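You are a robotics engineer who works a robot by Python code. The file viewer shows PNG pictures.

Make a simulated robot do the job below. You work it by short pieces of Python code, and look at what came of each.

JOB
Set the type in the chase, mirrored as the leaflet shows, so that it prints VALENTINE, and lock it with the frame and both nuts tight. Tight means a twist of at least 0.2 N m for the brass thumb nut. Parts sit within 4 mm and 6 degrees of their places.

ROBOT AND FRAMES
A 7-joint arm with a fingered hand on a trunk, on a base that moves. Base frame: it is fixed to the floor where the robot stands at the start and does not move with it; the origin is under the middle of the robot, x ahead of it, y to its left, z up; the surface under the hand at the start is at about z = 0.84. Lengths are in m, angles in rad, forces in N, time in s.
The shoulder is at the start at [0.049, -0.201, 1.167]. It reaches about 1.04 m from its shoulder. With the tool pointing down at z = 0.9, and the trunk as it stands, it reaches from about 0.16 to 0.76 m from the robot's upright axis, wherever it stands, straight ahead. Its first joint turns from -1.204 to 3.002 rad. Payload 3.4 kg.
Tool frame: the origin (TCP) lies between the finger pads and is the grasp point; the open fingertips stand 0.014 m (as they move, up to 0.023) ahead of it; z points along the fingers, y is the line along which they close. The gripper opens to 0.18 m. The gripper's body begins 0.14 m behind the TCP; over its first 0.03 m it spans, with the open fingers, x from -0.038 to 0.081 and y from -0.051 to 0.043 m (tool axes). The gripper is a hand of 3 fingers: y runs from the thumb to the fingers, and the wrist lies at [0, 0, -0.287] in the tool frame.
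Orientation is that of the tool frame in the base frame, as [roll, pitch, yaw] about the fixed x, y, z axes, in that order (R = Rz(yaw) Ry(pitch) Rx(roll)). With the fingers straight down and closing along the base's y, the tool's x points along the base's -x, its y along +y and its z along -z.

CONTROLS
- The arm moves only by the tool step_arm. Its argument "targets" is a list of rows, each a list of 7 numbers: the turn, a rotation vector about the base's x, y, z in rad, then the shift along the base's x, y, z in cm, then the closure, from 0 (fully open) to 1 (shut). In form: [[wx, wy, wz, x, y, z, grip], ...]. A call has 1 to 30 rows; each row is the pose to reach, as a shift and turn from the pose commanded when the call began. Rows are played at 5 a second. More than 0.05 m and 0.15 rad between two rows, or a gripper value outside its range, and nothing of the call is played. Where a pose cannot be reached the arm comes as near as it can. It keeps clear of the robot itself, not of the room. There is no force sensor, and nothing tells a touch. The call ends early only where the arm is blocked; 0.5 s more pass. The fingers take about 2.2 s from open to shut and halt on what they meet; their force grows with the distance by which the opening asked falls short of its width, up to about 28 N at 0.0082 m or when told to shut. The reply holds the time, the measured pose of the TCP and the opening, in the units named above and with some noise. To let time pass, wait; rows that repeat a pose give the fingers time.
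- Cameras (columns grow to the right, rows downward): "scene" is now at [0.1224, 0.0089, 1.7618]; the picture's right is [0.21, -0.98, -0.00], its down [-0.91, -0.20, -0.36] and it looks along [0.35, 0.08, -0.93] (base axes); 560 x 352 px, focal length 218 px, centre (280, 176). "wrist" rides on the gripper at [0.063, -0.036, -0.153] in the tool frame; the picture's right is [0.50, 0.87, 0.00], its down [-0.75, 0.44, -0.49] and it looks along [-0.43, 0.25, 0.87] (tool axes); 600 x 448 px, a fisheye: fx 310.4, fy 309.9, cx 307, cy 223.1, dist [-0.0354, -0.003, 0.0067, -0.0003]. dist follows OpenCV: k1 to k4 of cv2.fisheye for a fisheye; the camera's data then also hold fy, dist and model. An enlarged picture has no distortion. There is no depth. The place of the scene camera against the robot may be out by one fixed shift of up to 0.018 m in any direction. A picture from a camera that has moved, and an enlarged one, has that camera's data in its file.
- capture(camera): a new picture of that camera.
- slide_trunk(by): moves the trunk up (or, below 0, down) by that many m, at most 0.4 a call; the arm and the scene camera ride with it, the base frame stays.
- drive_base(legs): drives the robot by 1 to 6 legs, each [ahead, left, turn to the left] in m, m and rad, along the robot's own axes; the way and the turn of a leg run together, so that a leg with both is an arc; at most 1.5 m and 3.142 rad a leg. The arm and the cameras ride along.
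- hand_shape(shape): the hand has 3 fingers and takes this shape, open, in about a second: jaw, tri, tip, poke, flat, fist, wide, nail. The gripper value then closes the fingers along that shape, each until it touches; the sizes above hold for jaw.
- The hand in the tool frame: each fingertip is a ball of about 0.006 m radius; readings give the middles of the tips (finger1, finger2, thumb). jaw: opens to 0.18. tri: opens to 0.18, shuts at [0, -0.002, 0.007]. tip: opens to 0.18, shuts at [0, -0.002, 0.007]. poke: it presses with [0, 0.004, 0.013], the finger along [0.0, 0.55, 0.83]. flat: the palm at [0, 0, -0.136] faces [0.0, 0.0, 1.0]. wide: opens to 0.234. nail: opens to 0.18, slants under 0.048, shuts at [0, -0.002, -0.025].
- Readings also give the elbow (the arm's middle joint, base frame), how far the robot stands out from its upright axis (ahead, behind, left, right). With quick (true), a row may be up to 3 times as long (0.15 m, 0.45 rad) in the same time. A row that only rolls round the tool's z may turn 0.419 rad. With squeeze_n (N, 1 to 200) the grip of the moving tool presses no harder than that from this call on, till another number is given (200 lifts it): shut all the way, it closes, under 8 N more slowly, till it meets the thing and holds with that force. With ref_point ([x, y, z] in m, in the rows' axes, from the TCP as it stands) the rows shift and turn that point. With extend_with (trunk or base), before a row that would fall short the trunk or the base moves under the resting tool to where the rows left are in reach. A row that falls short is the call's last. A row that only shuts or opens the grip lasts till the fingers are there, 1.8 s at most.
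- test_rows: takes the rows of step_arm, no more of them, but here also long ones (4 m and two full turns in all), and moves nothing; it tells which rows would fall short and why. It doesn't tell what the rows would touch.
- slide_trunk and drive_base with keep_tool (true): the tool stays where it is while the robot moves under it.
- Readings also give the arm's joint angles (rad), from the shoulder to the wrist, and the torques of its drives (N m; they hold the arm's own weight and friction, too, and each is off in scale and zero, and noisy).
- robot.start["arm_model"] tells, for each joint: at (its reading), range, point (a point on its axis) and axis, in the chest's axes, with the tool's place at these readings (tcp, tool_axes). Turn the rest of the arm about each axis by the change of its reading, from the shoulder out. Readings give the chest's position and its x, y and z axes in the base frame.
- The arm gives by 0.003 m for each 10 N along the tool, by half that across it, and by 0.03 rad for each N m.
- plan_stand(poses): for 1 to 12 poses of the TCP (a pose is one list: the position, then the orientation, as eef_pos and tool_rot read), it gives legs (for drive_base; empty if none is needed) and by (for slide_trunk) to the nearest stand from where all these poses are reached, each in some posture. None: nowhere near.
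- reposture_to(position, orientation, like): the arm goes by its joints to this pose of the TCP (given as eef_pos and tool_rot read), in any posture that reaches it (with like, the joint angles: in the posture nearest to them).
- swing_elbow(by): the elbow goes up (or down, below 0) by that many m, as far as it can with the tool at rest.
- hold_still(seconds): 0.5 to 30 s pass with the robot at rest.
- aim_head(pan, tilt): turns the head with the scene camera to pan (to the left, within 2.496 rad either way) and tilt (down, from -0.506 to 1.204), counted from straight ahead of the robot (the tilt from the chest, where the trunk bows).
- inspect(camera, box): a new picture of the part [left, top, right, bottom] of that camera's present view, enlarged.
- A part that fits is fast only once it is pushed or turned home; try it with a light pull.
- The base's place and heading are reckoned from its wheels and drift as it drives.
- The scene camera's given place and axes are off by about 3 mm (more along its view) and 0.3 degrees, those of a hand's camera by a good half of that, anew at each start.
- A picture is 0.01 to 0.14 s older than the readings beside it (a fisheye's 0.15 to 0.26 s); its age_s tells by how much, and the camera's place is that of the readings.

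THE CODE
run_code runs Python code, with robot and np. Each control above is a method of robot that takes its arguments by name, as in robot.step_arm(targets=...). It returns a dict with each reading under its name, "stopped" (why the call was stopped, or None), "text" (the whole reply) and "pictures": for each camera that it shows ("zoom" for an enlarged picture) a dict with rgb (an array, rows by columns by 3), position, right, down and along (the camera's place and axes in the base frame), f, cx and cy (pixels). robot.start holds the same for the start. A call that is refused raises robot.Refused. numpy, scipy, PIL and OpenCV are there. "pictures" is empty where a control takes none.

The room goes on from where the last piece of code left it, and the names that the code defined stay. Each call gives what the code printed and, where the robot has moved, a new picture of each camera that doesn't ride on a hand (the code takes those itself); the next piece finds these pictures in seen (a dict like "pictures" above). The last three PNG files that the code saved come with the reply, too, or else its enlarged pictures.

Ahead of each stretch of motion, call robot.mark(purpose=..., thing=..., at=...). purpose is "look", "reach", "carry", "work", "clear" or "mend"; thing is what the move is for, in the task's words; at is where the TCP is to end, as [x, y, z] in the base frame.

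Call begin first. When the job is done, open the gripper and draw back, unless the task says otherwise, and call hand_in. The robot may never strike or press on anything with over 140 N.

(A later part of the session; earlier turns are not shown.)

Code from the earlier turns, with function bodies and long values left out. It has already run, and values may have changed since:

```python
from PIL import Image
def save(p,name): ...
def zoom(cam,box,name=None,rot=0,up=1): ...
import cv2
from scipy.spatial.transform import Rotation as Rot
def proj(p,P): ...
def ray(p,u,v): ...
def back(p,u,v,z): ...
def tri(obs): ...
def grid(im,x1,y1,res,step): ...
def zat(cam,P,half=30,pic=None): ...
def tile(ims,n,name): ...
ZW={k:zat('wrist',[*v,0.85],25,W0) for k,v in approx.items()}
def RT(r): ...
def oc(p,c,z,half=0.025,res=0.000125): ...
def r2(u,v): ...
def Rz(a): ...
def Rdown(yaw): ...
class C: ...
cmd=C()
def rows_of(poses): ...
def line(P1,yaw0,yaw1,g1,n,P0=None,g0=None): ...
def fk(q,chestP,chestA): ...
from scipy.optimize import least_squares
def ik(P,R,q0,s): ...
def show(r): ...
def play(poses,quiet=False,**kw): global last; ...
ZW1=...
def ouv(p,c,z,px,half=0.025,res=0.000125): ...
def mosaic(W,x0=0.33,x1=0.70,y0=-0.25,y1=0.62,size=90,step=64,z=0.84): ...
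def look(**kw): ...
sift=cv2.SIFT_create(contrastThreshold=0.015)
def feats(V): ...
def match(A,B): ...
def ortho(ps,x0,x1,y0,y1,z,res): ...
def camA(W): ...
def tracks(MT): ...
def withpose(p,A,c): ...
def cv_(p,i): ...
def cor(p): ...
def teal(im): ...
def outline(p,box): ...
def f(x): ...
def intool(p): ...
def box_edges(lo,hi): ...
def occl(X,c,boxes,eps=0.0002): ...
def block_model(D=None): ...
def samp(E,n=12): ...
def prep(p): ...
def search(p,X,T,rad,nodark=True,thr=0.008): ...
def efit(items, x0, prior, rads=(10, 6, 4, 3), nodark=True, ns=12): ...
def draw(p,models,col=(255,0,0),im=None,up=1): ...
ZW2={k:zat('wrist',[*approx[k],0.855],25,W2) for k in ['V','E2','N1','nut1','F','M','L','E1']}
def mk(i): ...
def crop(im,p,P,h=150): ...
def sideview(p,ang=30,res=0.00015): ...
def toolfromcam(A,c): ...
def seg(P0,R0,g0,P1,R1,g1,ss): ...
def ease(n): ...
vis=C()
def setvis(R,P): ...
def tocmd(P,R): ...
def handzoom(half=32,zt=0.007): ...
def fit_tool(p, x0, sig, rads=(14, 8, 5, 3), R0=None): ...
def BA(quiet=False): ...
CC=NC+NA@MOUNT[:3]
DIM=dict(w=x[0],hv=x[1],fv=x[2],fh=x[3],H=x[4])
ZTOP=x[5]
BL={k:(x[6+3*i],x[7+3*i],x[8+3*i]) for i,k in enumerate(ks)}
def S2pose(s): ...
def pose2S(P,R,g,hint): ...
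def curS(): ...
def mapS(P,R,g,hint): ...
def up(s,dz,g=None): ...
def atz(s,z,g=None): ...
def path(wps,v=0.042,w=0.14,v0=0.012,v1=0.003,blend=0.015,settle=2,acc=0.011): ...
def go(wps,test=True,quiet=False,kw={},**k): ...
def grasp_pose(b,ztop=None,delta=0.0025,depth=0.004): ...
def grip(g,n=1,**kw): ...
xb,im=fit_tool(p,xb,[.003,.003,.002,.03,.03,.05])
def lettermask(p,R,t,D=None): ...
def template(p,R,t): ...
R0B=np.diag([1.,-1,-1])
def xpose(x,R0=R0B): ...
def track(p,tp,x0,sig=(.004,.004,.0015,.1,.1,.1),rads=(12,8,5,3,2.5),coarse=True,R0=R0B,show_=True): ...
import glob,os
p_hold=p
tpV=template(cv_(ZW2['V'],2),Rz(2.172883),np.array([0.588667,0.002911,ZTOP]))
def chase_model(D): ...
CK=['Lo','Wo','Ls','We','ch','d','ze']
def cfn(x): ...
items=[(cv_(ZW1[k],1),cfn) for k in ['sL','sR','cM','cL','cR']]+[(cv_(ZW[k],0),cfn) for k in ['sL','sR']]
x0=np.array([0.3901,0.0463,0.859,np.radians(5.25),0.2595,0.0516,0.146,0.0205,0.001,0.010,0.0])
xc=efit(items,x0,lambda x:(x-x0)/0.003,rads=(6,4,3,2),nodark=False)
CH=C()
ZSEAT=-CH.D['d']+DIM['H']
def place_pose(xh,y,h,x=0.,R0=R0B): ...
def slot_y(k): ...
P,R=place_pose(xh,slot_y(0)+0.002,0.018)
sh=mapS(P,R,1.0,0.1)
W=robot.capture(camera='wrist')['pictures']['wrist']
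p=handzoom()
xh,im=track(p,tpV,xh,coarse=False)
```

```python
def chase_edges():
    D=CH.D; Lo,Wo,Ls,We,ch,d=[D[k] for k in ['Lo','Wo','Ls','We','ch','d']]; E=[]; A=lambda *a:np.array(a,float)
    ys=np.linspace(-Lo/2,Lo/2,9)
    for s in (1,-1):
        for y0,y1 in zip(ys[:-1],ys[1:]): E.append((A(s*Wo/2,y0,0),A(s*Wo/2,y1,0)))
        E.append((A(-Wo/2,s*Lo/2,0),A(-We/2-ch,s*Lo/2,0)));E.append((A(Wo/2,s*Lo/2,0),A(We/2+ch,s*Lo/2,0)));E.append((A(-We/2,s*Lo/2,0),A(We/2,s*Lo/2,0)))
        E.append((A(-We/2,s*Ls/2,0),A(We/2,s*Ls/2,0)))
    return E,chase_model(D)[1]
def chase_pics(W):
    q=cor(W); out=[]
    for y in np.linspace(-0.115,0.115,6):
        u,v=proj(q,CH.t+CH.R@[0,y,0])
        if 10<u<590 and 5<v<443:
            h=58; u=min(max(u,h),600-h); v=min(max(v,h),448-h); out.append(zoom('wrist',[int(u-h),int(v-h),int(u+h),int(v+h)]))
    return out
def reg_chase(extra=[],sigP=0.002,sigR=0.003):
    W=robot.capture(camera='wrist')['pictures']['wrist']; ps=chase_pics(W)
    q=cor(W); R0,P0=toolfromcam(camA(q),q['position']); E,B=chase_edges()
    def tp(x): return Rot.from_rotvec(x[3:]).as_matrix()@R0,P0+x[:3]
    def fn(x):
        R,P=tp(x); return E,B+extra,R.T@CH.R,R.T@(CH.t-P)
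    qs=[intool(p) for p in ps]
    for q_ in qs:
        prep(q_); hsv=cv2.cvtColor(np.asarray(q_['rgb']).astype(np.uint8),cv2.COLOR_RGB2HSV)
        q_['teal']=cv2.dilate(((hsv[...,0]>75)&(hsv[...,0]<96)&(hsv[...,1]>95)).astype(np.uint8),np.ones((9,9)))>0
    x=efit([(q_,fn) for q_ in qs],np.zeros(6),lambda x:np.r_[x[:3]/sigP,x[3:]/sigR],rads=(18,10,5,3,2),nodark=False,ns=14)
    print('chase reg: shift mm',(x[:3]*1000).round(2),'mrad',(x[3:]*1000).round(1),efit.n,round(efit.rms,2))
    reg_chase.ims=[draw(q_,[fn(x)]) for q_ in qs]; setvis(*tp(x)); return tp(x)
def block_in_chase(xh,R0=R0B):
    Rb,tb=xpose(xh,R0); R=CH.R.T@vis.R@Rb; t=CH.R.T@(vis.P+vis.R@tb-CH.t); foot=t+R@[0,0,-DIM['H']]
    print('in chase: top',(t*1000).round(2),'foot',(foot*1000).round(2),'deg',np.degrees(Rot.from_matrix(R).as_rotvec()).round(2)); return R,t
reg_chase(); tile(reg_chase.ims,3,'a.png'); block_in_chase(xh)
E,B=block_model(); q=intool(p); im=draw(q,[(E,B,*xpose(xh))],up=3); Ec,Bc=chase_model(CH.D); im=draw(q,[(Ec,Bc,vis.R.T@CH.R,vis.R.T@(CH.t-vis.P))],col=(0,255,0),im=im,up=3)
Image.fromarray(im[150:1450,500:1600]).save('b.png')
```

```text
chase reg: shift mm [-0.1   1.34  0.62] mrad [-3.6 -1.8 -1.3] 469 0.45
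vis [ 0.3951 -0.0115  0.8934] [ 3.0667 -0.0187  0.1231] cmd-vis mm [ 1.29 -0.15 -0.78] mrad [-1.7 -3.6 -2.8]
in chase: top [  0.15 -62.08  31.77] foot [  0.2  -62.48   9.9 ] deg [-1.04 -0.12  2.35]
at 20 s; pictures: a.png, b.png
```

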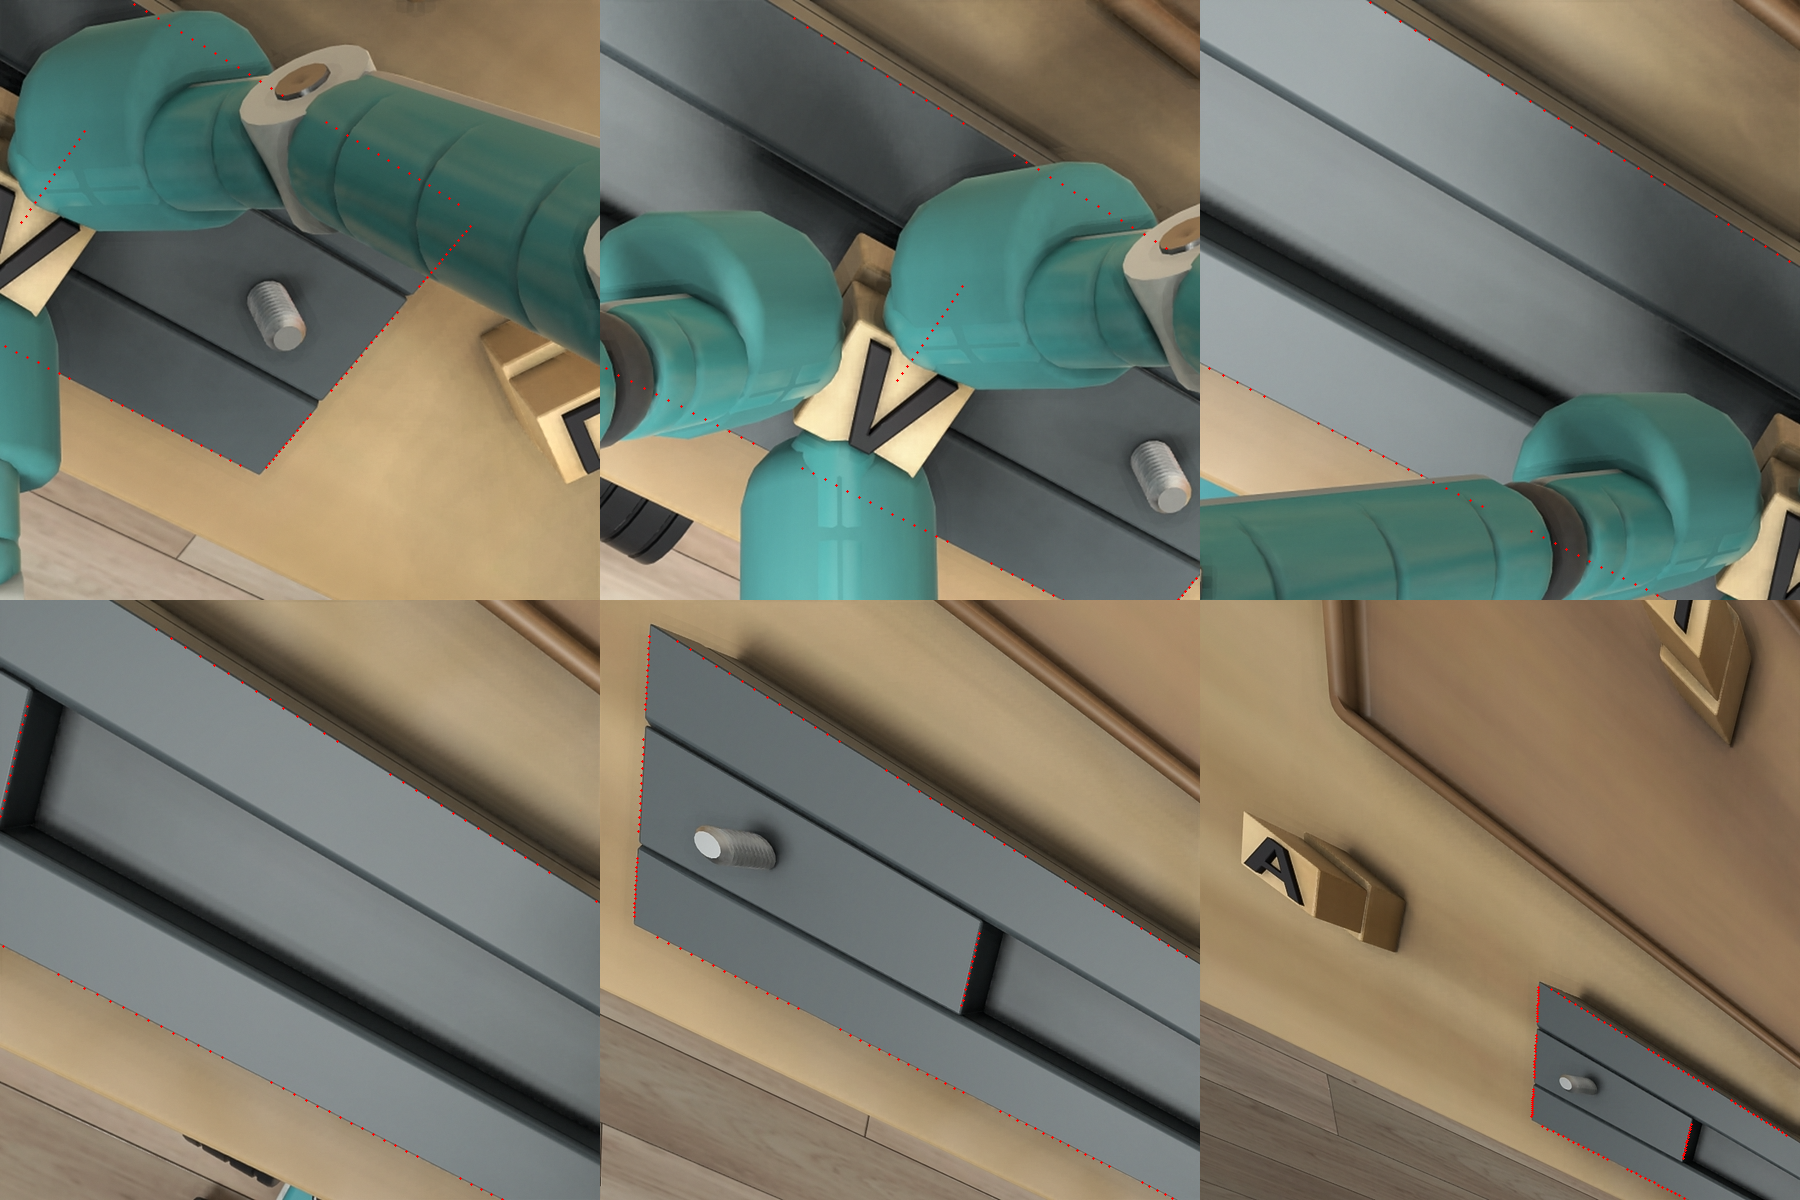

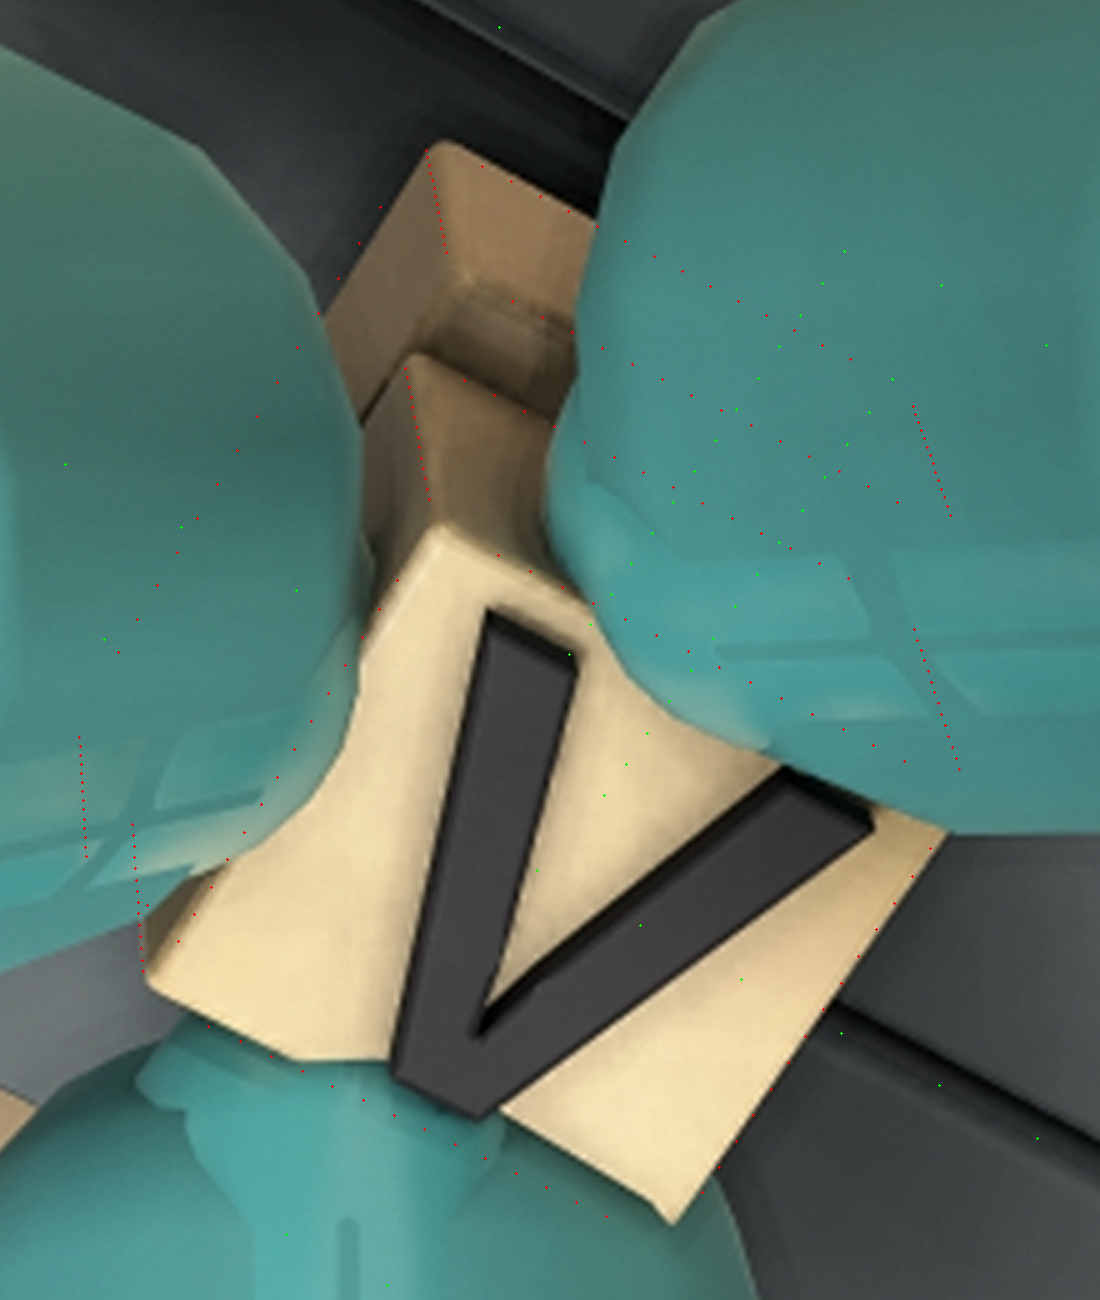

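```python
def state(tp,x0,name='a.png',R0=R0B,coarse=False,extra=[]):
    global xh,pz
    pz=handzoom(); xh,im=track(pz,tp,x0,coarse=coarse,R0=R0); reg_chase(extra); out=block_in_chase(xh,R0)
    q=intool(pz); Ec,Bc=chase_model(CH.D); X,T=samp(Ec,60); Rr,tt=vis.R.T@CH.R,vis.R.T@(CH.t-vis.P); v=~occl(X,Rr.T@(q['position']-tt),Bc)
    for u,w_ in (proj(q,X[v]@Rr.T+tt)+.5)*1.6-.5:
        if abs(u)<3000 and abs(w_)<3000: cv2.circle(im,(int(round(u)),int(round(w_))),1,(0,255,0),-1)
    Image.fromarray(im).save(name); return out
P,R=place_pose(xh,slot_y(0)+0.002,0.0108); s1=mapS(P,R,1.0,cmd.yaw)
r=go([s1],v=0.006,v0=0.004,v1=0.002)
state(tpV,xh);
```

```text
t 21.1 stop None pos [0.3949, -0.0112, 0.8833] rot [3.087, -0.014, 0.083] w 0.0105 
 tips [[0.0111, 0.0051, 0.0068], [-0.0106, 0.0048, 0.0071], [-0.0002, -0.0076, 0.0061]] 
 q [1.63, 0.475, -1.513, 2.009, -1.609, 1.677, -0.124] tq [22.56, -1.42, 9.33, -0.78, 0.88, -0.02, -0.08] 
 cmd [ 0.3965 -0.0125  0.8832] [ 3.083 -0.02   0.079] 1.0 chest [0.0334, -0.0026, 1.1681] elbow [0.4051, -0.3493, 1.1549]
in tool mm [0.71 3.76 1.85] deg [ 4.69 -1.43 -0.01] foot [ 0.17  1.97 23.65] n [60, 71] score 106 sd [0.1  0.06 0.25] [0.16 0.14 0.13]
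chase reg: shift mm [0.41 0.34 0.65] mrad [-3.2 -1.2  1.8] 456 0.4
vis [ 0.3949 -0.0123  0.8834] [ 3.0808 -0.0154  0.0844] cmd-vis mm [ 1.59 -0.13 -0.18] mrad [ 2.4 -4.6 -5.4]
in chase: top [ -0.1  -62.73  22.48] foot [ -0.31 -62.27   0.61] deg [ 1.2   0.55 -0.47]
at 21 s; pictures: scene, a.png
```

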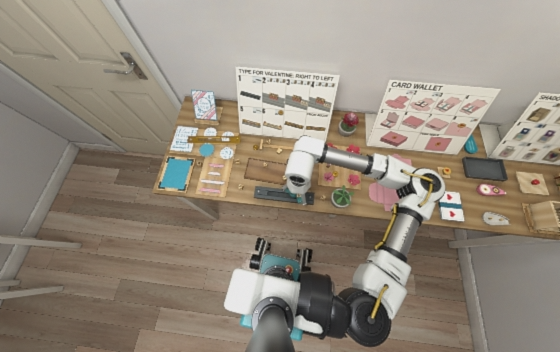

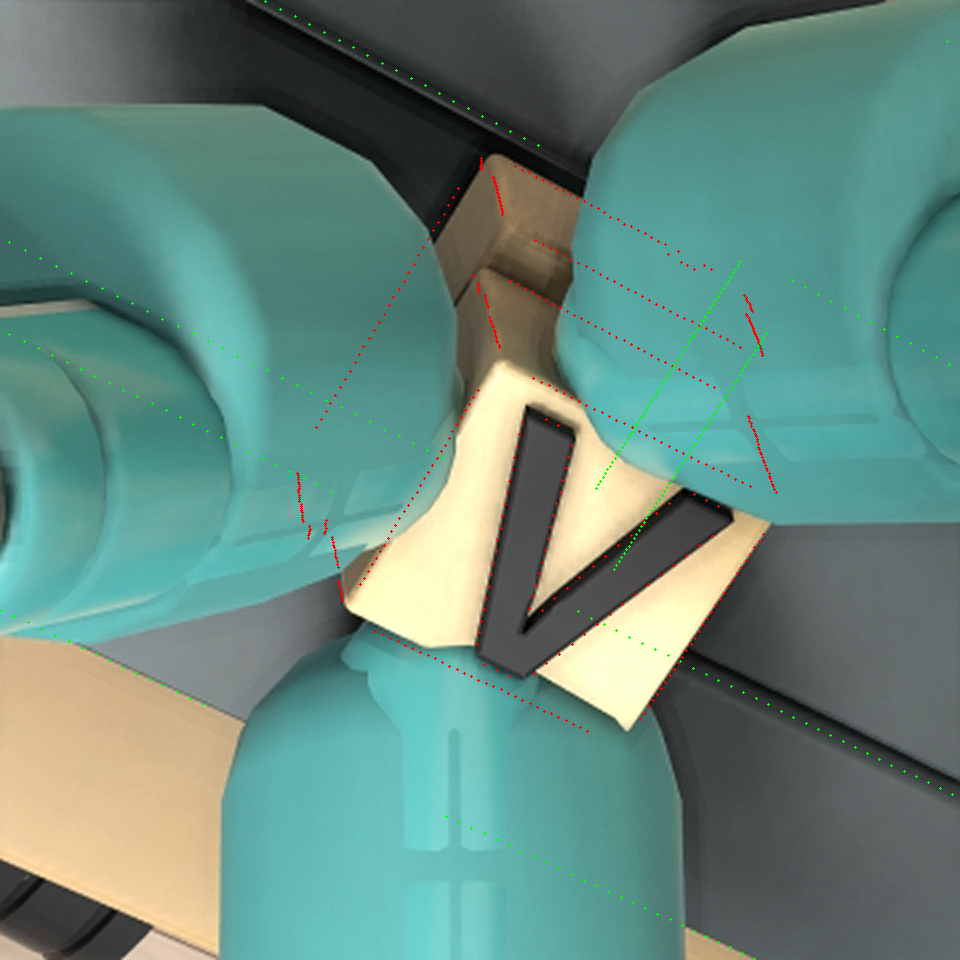

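```python
def nudge(dx=0,dy=0,dz=0,g=None,dyaw=0):
    s=curS(); s[:3]+=CH.R@np.array([dx,dy,dz])/1000; s[3]+=np.radians(dyaw)
    if g is not None: s[6]=g
    return s
r=go([nudge(0.2,0,-6.6)],v=0.003,v0=0.003,v1=0.002)
state(tpV,xh);
```

```text
t 22.4 stop None pos [0.3963, -0.0123, 0.8763] rot [3.087, -0.015, 0.084] w 0.0101 
 tips [[0.0118, 0.0042, 0.0068], [-0.0107, 0.0032, 0.0073], [0.0002, -0.0085, 0.006]] 
 q [1.62, 0.476, -1.52, 2.007, -1.623, 1.669, -0.126] tq [22.75, -1.37, 9.3, -0.24, 0.86, 0.06, -0.03] 
 cmd [ 0.3967 -0.0125  0.8766] [ 3.083 -0.02   0.079] 1.0 chest [0.0334, -0.0026, 1.1681] elbow [0.4047, -0.3502, 1.1517]
in tool mm [0.93 3.48 1.63] deg [ 3.08 -2.66  0.5 ] foot [-0.08  2.3  23.45] n [61, 46] score 87 sd [0.11 0.07 0.28] [0.23 0.2  0.14]
chase reg: shift mm [0.72 1.79 0.19] mrad [-0.4  1.5  1.5] 456 0.33
vis [ 0.3954 -0.0121  0.8758] [ 3.0835 -0.015   0.0838] cmd-vis mm [ 1.28 -0.37  0.79] mrad [-0.3 -5.3 -4.8]
in chase: top [  0.64 -62.23  15.11] foot [-4.000e-02 -6.231e+01 -6.760e+00] deg [-0.23  1.79 -1.07]
at 22 s; pictures: scene, a.png
```

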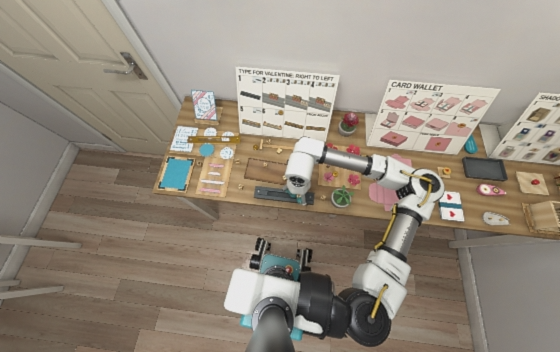

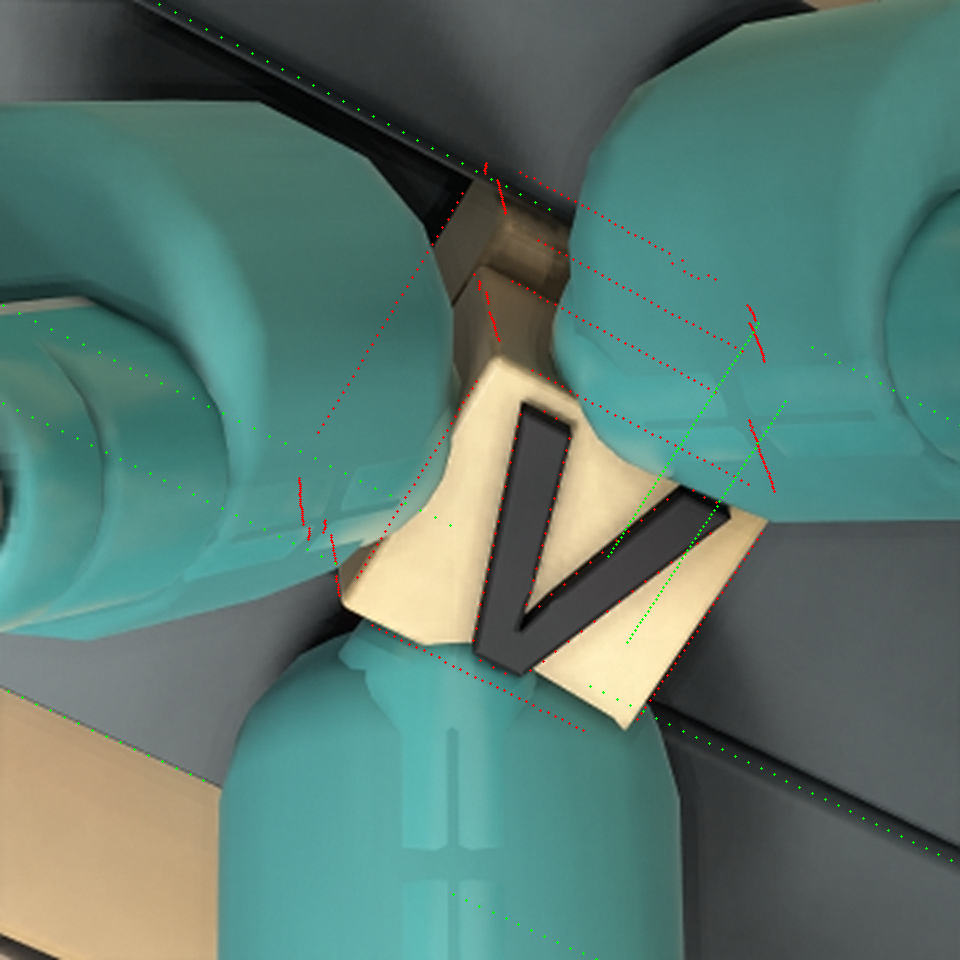

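```python
r=go([nudge(-0.2,-2.7,-2.9)],v=0.002,v0=0.002,v1=0.0015)
state(tpV,xh);
```

```text
t 23.3 stop None pos [0.3953, -0.0149, 0.8736] rot [3.087, -0.015, 0.084] w 0.0101 
 tips [[0.0118, 0.0042, 0.0068], [-0.0107, 0.0032, 0.0073], [0.0002, -0.0085, 0.006]] 
 q [1.616, 0.485, -1.522, 2.012, -1.628, 1.667, -0.131] tq [22.06, -0.58, 8.62, -0.81, 0.8, 0.4, -0.12] 
 cmd [ 0.3968 -0.0152  0.8737] [ 3.083 -0.02   0.079] 1.0 chest [0.0333, -0.0024, 1.1682] elbow [0.4016, -0.3532, 1.1506]
in tool mm [ 1.63  2.87 -0.18] deg [ 5.43 -2.8  -0.14] foot [ 0.56  0.8  21.57] n [61, 30] score 78 sd [0.19 0.13 0.49] [0.66 0.21 0.16]
chase reg: shift mm [0.18 0.62 0.41] mrad [ 0.2 -1.2  1.4] 451 0.33
vis [ 0.3956 -0.0144  0.8738] [ 3.0842 -0.0159  0.0838] cmd-vis mm [ 1.14 -0.8  -0.13] mrad [-1.  -4.4 -4.9]
in chase: top [  1.31 -63.8   14.91] foot [  0.6  -62.97  -6.94] deg [ 2.15  1.88 -0.4 ]
at 23 s; pictures: scene, a.png
```

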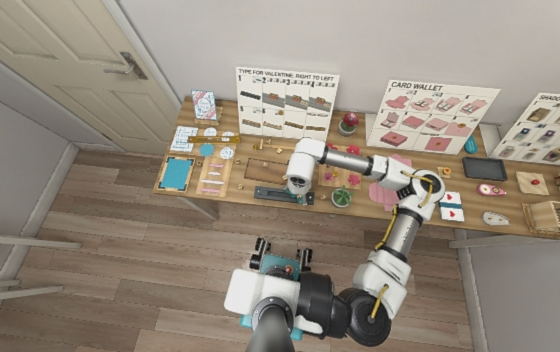

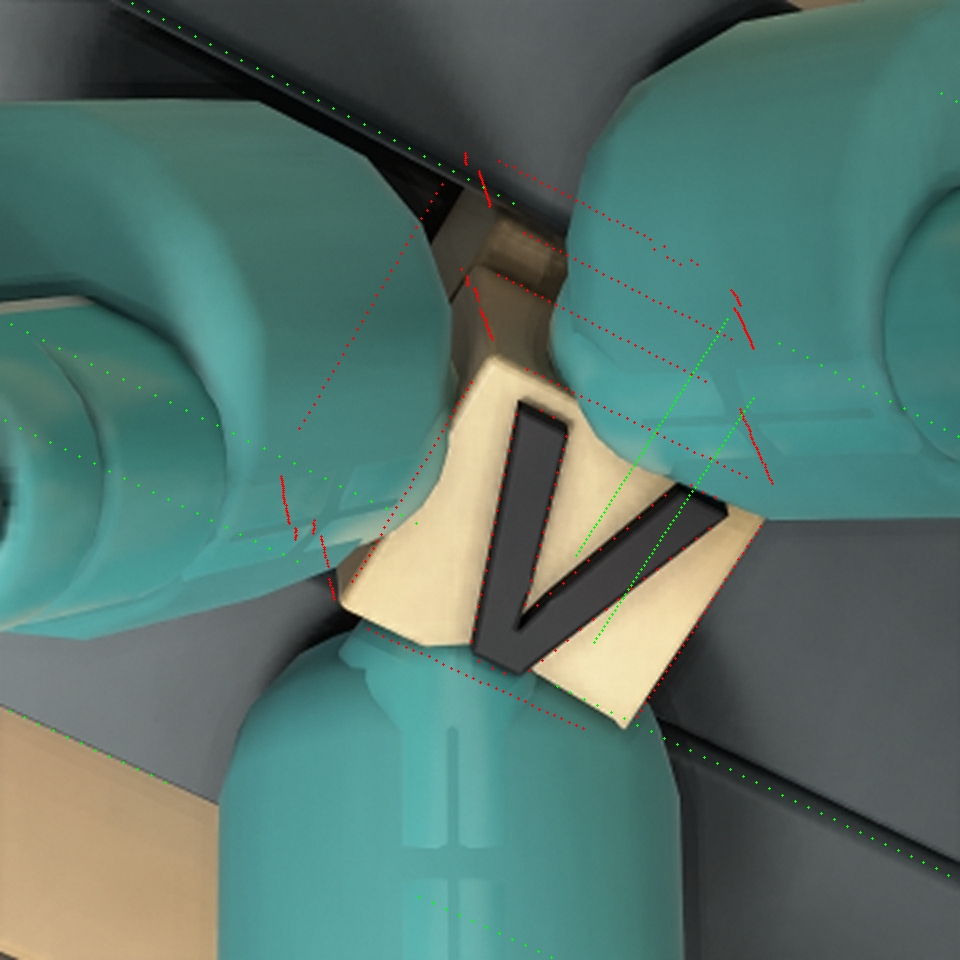

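```python
robot.mark(purpose='clear',thing='type V',at=[float(a) for a in cmd.P+[0,0,0.03]])
r=grip(0.85,2)
def seated_fit(ks_,y0s,name='a.png',half=45):
    # free-standing type in the slot: fit x,y,z,yaw in the chase frame
    reg_chase(); W=robot.capture(camera='wrist')['pictures']['wrist']; out=[];ims=[]
    E,B=block_model(); E=[e for e in E if min(e[0][2],e[1][2])>-DIM['H']+DIM['fh']-1e-6]
    for y0 in y0s:
        X=vis.R.T@(CH.t+CH.R@[0,y0,ZSEAT]-vis.P); u,v=proj(intool(W),X); p=intool(zoom('wrist',[int(u-half),int(v-half),int(u+half),int(v+half)]))
        nb=[([-.0075,-.0245,-.022],[.0075,-.0085,0])] if y0>slot_y(0)+0.008 else []
        fn=lambda x:(E,B+nb,vis.R.T@CH.R@Rot.from_rotvec(x[3:]).as_matrix(),vis.R.T@(CH.t+CH.R@x[:3]-vis.P))
        x0=np.array([0,y0,ZSEAT,0,0,0]); x=efit([(p,fn)],x0,lambda x:(x-x0)/[.0005,.003,.002,.03,.02,.05],rads=(14,8,5,3),ns=24)
        print('seated',(x[:3]*1000).round(2),np.degrees(x[3:]).round(2),efit.n,round(efit.rms,2)); out.append(x); ims.append(draw(p,[fn(x)],up=1.6 if len(y0s)==1 else 1))
    tile(ims,min(3,len(ims)),name); return out
seated_fit(None,[slot_y(0)]); print(slot_y(0),ZSEAT)
```

```text
t 24.7 stop None pos [0.3952, -0.0149, 0.873] rot [3.087, -0.015, 0.084] w 0.0253 
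 tips [[0.0181, 0.0103, 0.0084], [-0.018, 0.0103, 0.0072], [-0.0001, -0.0198, 0.0082]] 
 q [1.614, 0.485, -1.524, 2.012, -1.628, 1.667, -0.131] tq [23.03, -2.22, 9.24, -1.02, 0.93, 0.05, -0.06] 
 cmd [ 0.3968 -0.0152  0.8737] [ 3.083 -0.02   0.079] 0.85 chest [0.0334, -0.0025, 1.1681] elbow [0.4057, -0.3518, 1.1484]
chase reg: shift mm [ 0.65 -0.25  0.58] mrad [-0.9 -0.3  0.8] 465 0.32
vis [ 0.3956 -0.0153  0.8731] [ 3.0834 -0.0158  0.0834] cmd-vis mm [1.15 0.12 0.56] mrad [-0.2 -4.5 -4.4]
seated [ 2.000e-02 -6.420e+01  1.134e+01] [-1.28  0.39  0.07] 141 0.46
-0.06495000000000001 0.011476649186418789
at 25 s; pictures: scene, a.png
```

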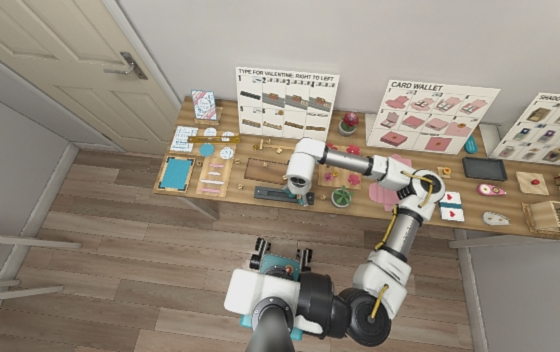

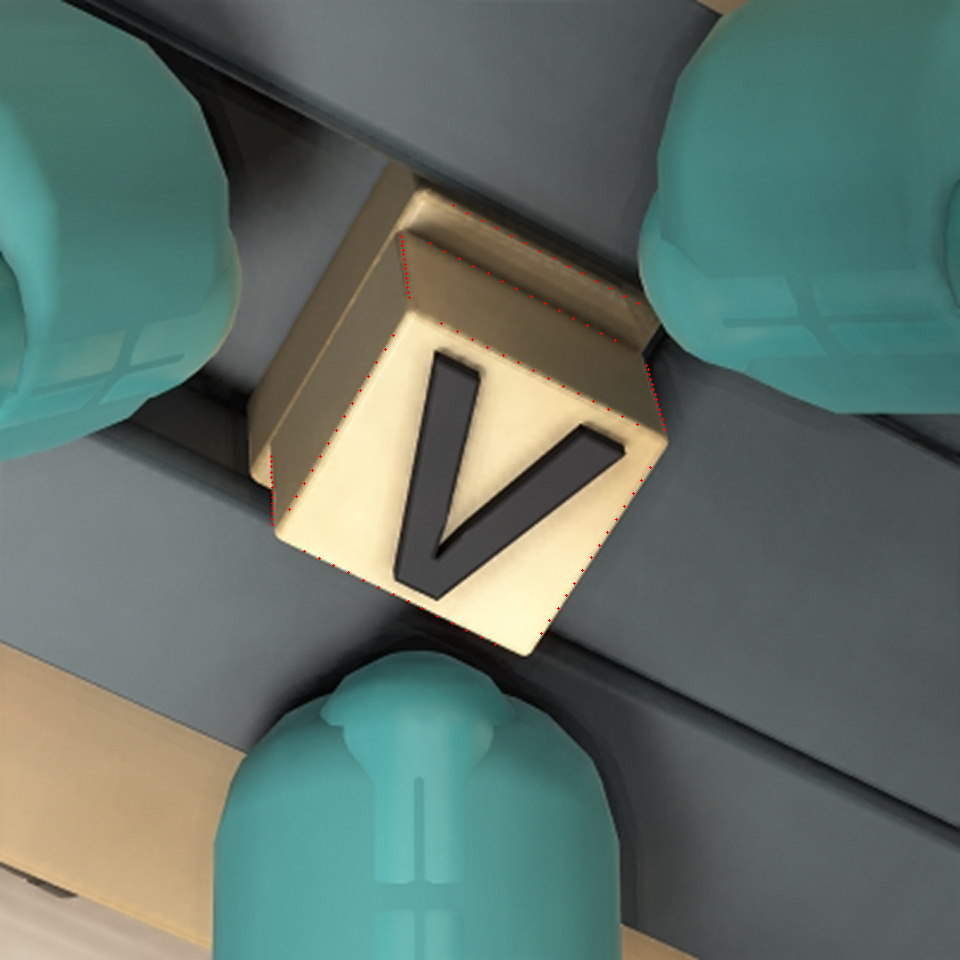

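```python
def approach(name,b,hint,zc=0.905,g=0.81,ztop=None,delta=0.004,depth=0.0045,via=[]):
    global tp,xb,pz
    P,R=grasp_pose(b,ztop,delta,depth); sg=mapS(P,R,g,hint)
    robot.mark(purpose='reach',thing='type '+name,at=[float(a) for a in P])
    r=go([atz(curS(),zc),*via,atz(sg,zc),sg],blend=0.012)
    return check_pre(delta,depth)
def check_pre(delta=0.004,depth=0.0045):
    global tp,xb,pz,ppre
    ppre=handzoom(); xb,im=fit_tool(ppre,[0,delta,0.007-depth,0,0,0],[.003,.003,.0015,.005,.005,.05],rads=(24,14,8,5,3)); Image.fromarray(im).resize((960,960)).save('a.png')
    try: tp=template(intool(ppre),*xpose(xb)); print({k:len(v) for k,v in tp.items()})
    except Exception as e: print('no template',e)
approach('A',BL['A'],0)
```

```text
t 27.7 stop None pos [0.3865, 0.2453, 0.8659] rot [-3.141, 0.0, -0.111] w 0.0327 
 tips [[0.0208, 0.0114, 0.0082], [-0.0195, 0.0119, 0.0074], [-0.0006, -0.0238, 0.0073]] 
 q [1.616, -0.157, -1.55, 1.433, -1.628, 1.592, 0.131] tq [23.28, -1.79, 9.68, -0.56, 0.91, -0.12, -0.03] 
 cmd [0.3885 0.2441 0.8661] [-3.141 -0.004 -0.111] 0.81 chest [0.0328, 0.0005, 1.1684] elbow [0.4202, -0.1113, 1.149]
in tool mm [0.21 4.83 4.99] deg [-0.28 -0.21  0.72] 326 0.58
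{'Xb': 412, 'Tb': 412, 'XL': 113, 'TL': 113}
at 28 s; pictures: scene, a.png
```

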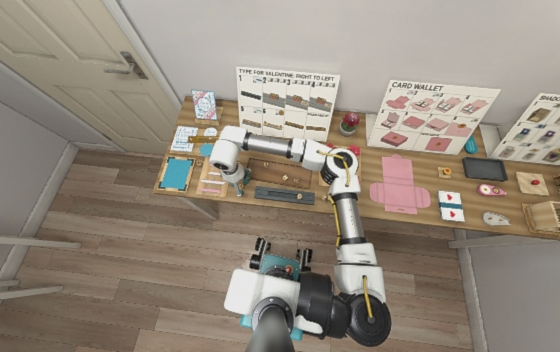

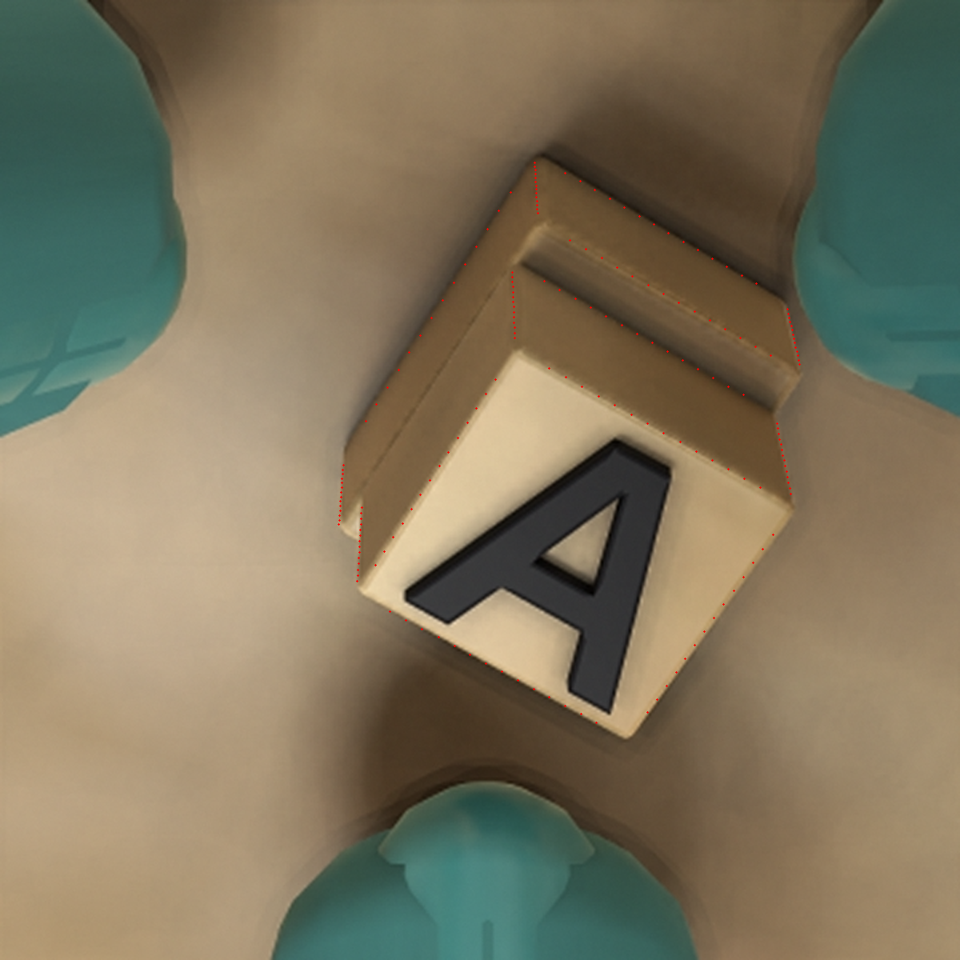

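```python
def bgshift(pa,pb):
    # scale and shift of the background between two zooms
    def g(p): return cv2.cvtColor(np.array(p['rgb']).astype(np.uint8),cv2.COLOR_RGB2GRAY)
    ka,da=sift.detectAndCompute(g(pa),(teal(pa['rgb'])<0).astype(np.uint8)); kb,db=sift.detectAndCompute(g(pb),(teal(pb['rgb'])<0).astype(np.uint8))
    m=[a for a,b in cv2.BFMatcher().knnMatch(da,db,k=2) if a.distance<0.7*b.distance]
    A=np.float32([ka[a.queryIdx].pt for a in m]);B=np.float32([kb[a.trainIdx].pt for a in m]); M,inl=cv2.estimateAffinePartial2D(A,B,ransacReprojThreshold=1.0); return np.hypot(M[0,0],M[1,0]),M,inl.sum()
pw1=zoom('wrist',[150,10,450,310])
r=grip(1.0,2,squeeze_n=8)
pw2=zoom('wrist',[150,10,450,310]); print(bgshift(pw1,pw2))
pz=handzoom(); xh,im=track(pz,tp,xb); Image.fromarray(im).save('a.png')
```

```text
t 29.2 stop None pos [0.3865, 0.2451, 0.8659] rot [-3.141, 0.0, -0.111] w 0.0101 
 tips [[0.0105, 0.0049, 0.0068], [-0.0124, 0.0052, 0.007], [-0.0005, -0.0061, 0.0058]] 
 q [1.616, -0.155, -1.55, 1.435, -1.628, 1.592, 0.131] tq [23.67, -2.89, 9.75, -0.51, 0.91, -0.01, -0.08] 
 cmd [0.3885 0.2441 0.8661] [-3.141 -0.004 -0.111] 1.0 chest [0.0328, 0.0005, 1.1684] elbow [0.4202, -0.1113, 1.149]
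(np.float64(1.0128505848548972), array([[ 1.01278243,  0.01174977, -8.85130019],
       [-0.01174977,  1.01278243, -0.31314453]]), np.uint64(80))
in tool mm [-0.68  6.7   3.64] deg [ 4.08 -0.17 -0.53] foot [-0.75  5.15 25.46] n [83, 142] score 178 sd [0.05 0.04 0.14] [0.09 0.09 0.09]
at 29 s; pictures: scene, a.png
```

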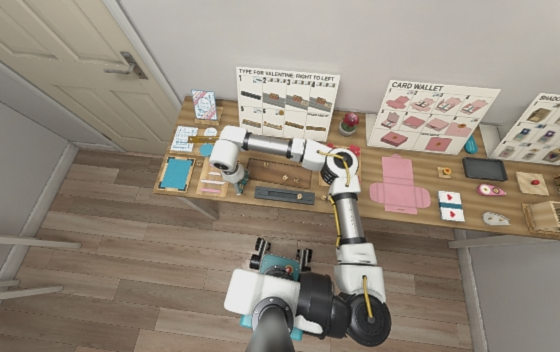

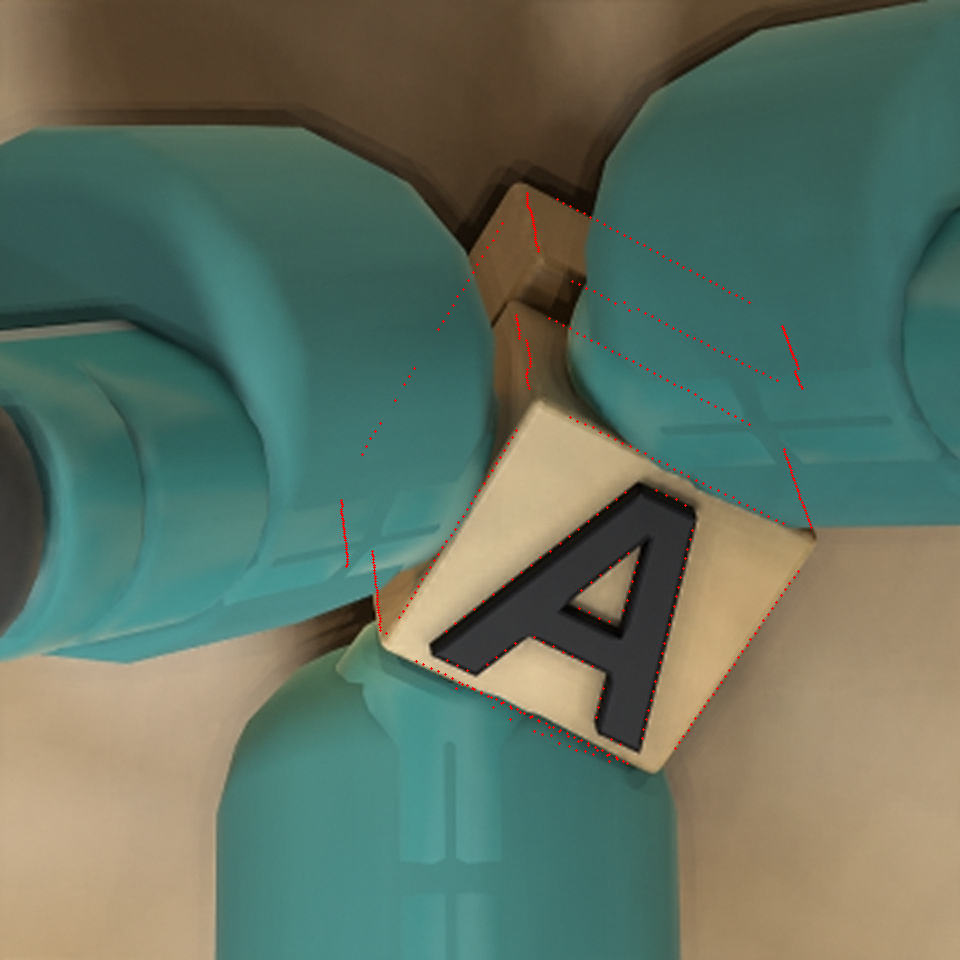

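```python
def carry(name,y,hint=0.1,zc=0.915,via=[],h=0.0145):
    P,R=place_pose(xh,y,h); sh=mapS(P,R,1.0,hint)
    robot.mark(purpose='carry',thing='type '+name,at=[float(a) for a in P-[0,0,h]])
    return go([atz(curS(),zc),*via,atz(sh,zc),sh],settle=3,v1=0.001)
def state(tp,x0,name='a.png',R0=R0B,coarse=False,sz=0.0004):
    global xh,pz
    pz=handzoom(); xh,im=track(pz,tp,x0,sig=(.002,.002,sz,.04,.04,.1),coarse=coarse,R0=R0); reg_chase(); out=block_in_chase(xh,R0)
    q=intool(pz); Ec,Bc=chase_model(CH.D); X,T=samp(Ec,60); Rr,tt=vis.R.T@CH.R,vis.R.T@(CH.t-vis.P); v=~occl(X,Rr.T@(q['position']-tt),Bc)
    for u,w_ in (proj(q,X[v]@Rr.T+tt)+.5)*1.6-.5:
        if abs(u)<3000 and abs(w_)<3000: cv2.circle(im,(int(round(u)),int(round(w_))),1,(0,255,0),-1)
    Image.fromarray(im).save(name); return out
YS={0:-0.0644}
carry('A',YS[0]+0.016+0.003)
state(tp,xh,sz=0.001);
```

```text
t 32.3 stop None pos [0.3934, 0.0093, 0.8874] rot [3.073, -0.003, 0.076] w 0.0074 
 tips [[0.0105, 0.0049, 0.0068], [-0.0119, 0.0063, 0.0069], [-0.0003, -0.0052, 0.0064]] 
 q [1.642, 0.408, -1.517, 1.962, -1.588, 1.691, -0.096] tq [23.1, -2.33, 9.29, -0.78, 0.86, 0.06, -0.05] 
 cmd [0.3957 0.0082 0.889 ] [ 3.07  -0.008  0.079] 1.0 chest [0.0327, -0.0039, 1.1675] elbow [0.4164, -0.3227, 1.16]
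in tool mm [0.4  7.06 1.59] deg [ 5.68  0.06 -1.91] foot [ 0.38  4.9  23.36] n [80, 83] score 142 sd [0.09 0.07 0.23] [0.19 0.21 0.1 ]
chase reg: shift mm [-0.32  0.68  0.72] mrad [-0.9 -0.6  0.8] 413 0.47
vis [0.394  0.0077 0.888 ] [ 3.0721 -0.0038  0.076 ] cmd-vis mm [1.75 0.49 1.03] mrad [-2.  -4.   2.8]
in chase: top [  0.37 -45.94  27.57] foot [  0.46 -45.29   5.7 ] deg [ 1.69 -0.23  0.98]
at 32 s; pictures: scene, a.png
```

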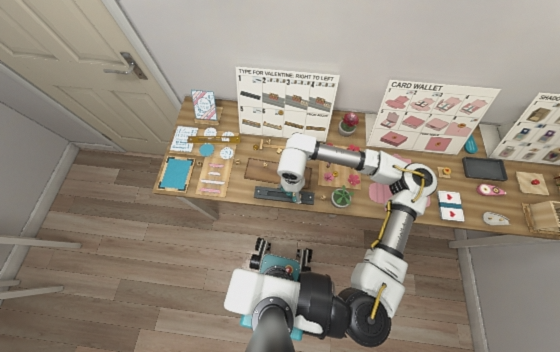

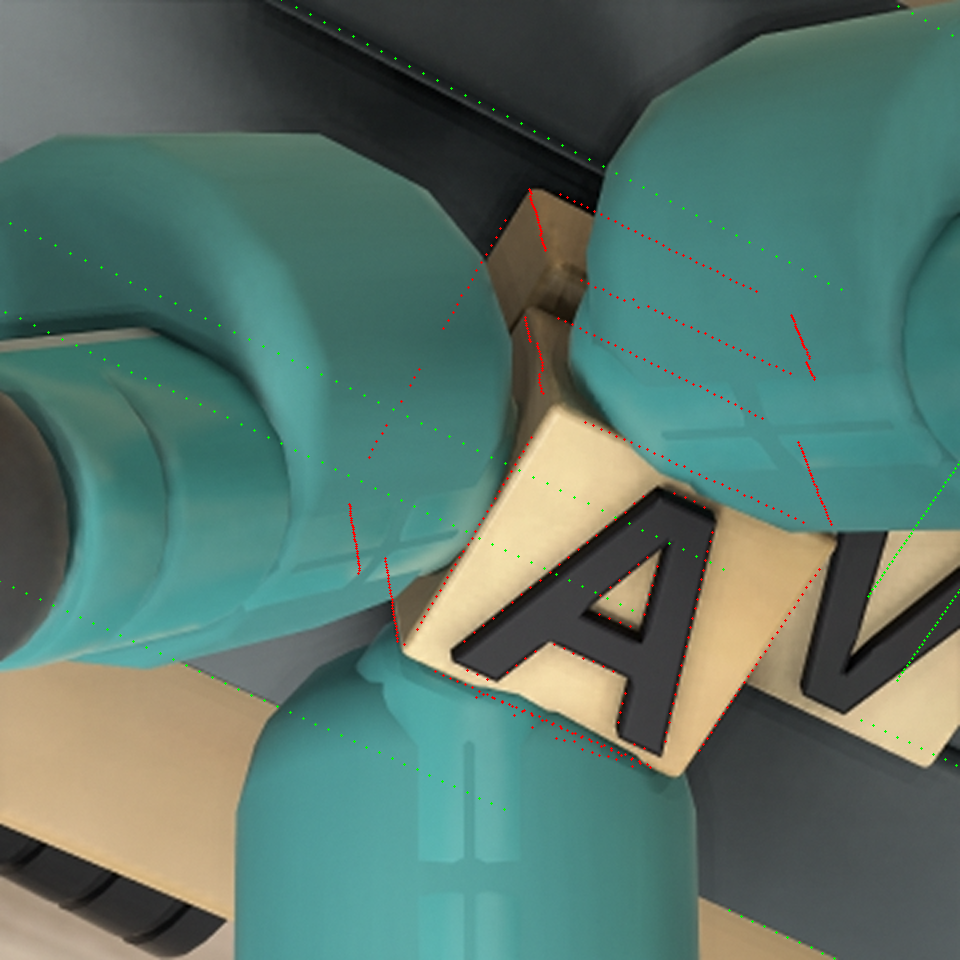

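```python
def fixz(x,z):
    y=np.array(x); d=y[:3]-CC; y[:3]=CC+d*(z-CC[2])/d[2]; return y
def insert(k,gap=0.0017,over=0.0004,R0=R0B):
    y=slot_y(k)
    w=[mapS(*place_pose(xh,y+a,h,R0=R0),1.0,cmd.yaw) for a,h in [(gap+0.0006,0.011),(gap+0.0003,0.0008),(-over,0.0005)]]
    return go(w,v=0.004,w=0.02,v0=0.004,v1=0.002,blend=0.001,settle=1)
def release(name,k,g=0.85):
    robot.mark(purpose='clear',thing='type '+name,at=[float(a) for a in cmd.P+[0,0,0.03]])
    r=grip(g,2); return seated_fit(None,[slot_y(k)])
xh=fixz(xh,0.0026); block_in_chase(xh)
insert(1); state(tp,xh,sz=0.0002);
```

```text
in chase: top [-3.000e-02 -4.629e+01  2.658e+01] foot [  0.06 -45.65   4.71] deg [ 1.69 -0.23  0.98]
t 33.8 stop None pos [0.3941, 0.0053, 0.8743] rot [3.045, 0.002, 0.061] w 0.0084 
 tips [[0.0105, 0.0049, 0.0068], [-0.0129, 0.005, 0.0074], [-0.0001, -0.0068, 0.0068]] 
 q [1.628, 0.393, -1.543, 1.944, -1.607, 1.696, -0.082] tq [23.28, -1.08, 9.3, -0.27, 0.79, 0.0, -0.11] 
 cmd [0.3961 0.0053 0.8742] [ 3.04  -0.004  0.062] 1.0 chest [0.0327, -0.0039, 1.1675] elbow [0.4183, -0.3191, 1.1553]
in tool mm [-0.2   7.23  2.53] deg [ 5.26  0.07 -0.61] foot [-0.19  5.22 24.32] n [78, 80] score 139 sd [0.07 0.05 0.17] [0.18 0.25 0.1 ]
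chase reg: shift mm [-0.58  1.47  2.26] mrad [-0.6  0.   0.8] 406 0.39
vis [0.3942 0.0064 0.8743] [3.0408 0.0038 0.0619] cmd-vis mm [ 1.92 -1.12 -0.13] mrad [-0.1 -8.3 -0.1]
in chase: top [ -0.2  -47.59  13.2 ] foot [ -0.27 -47.79  -8.67] deg [-0.51  0.19 -1.13]
at 34 s; pictures: scene, a.png
```

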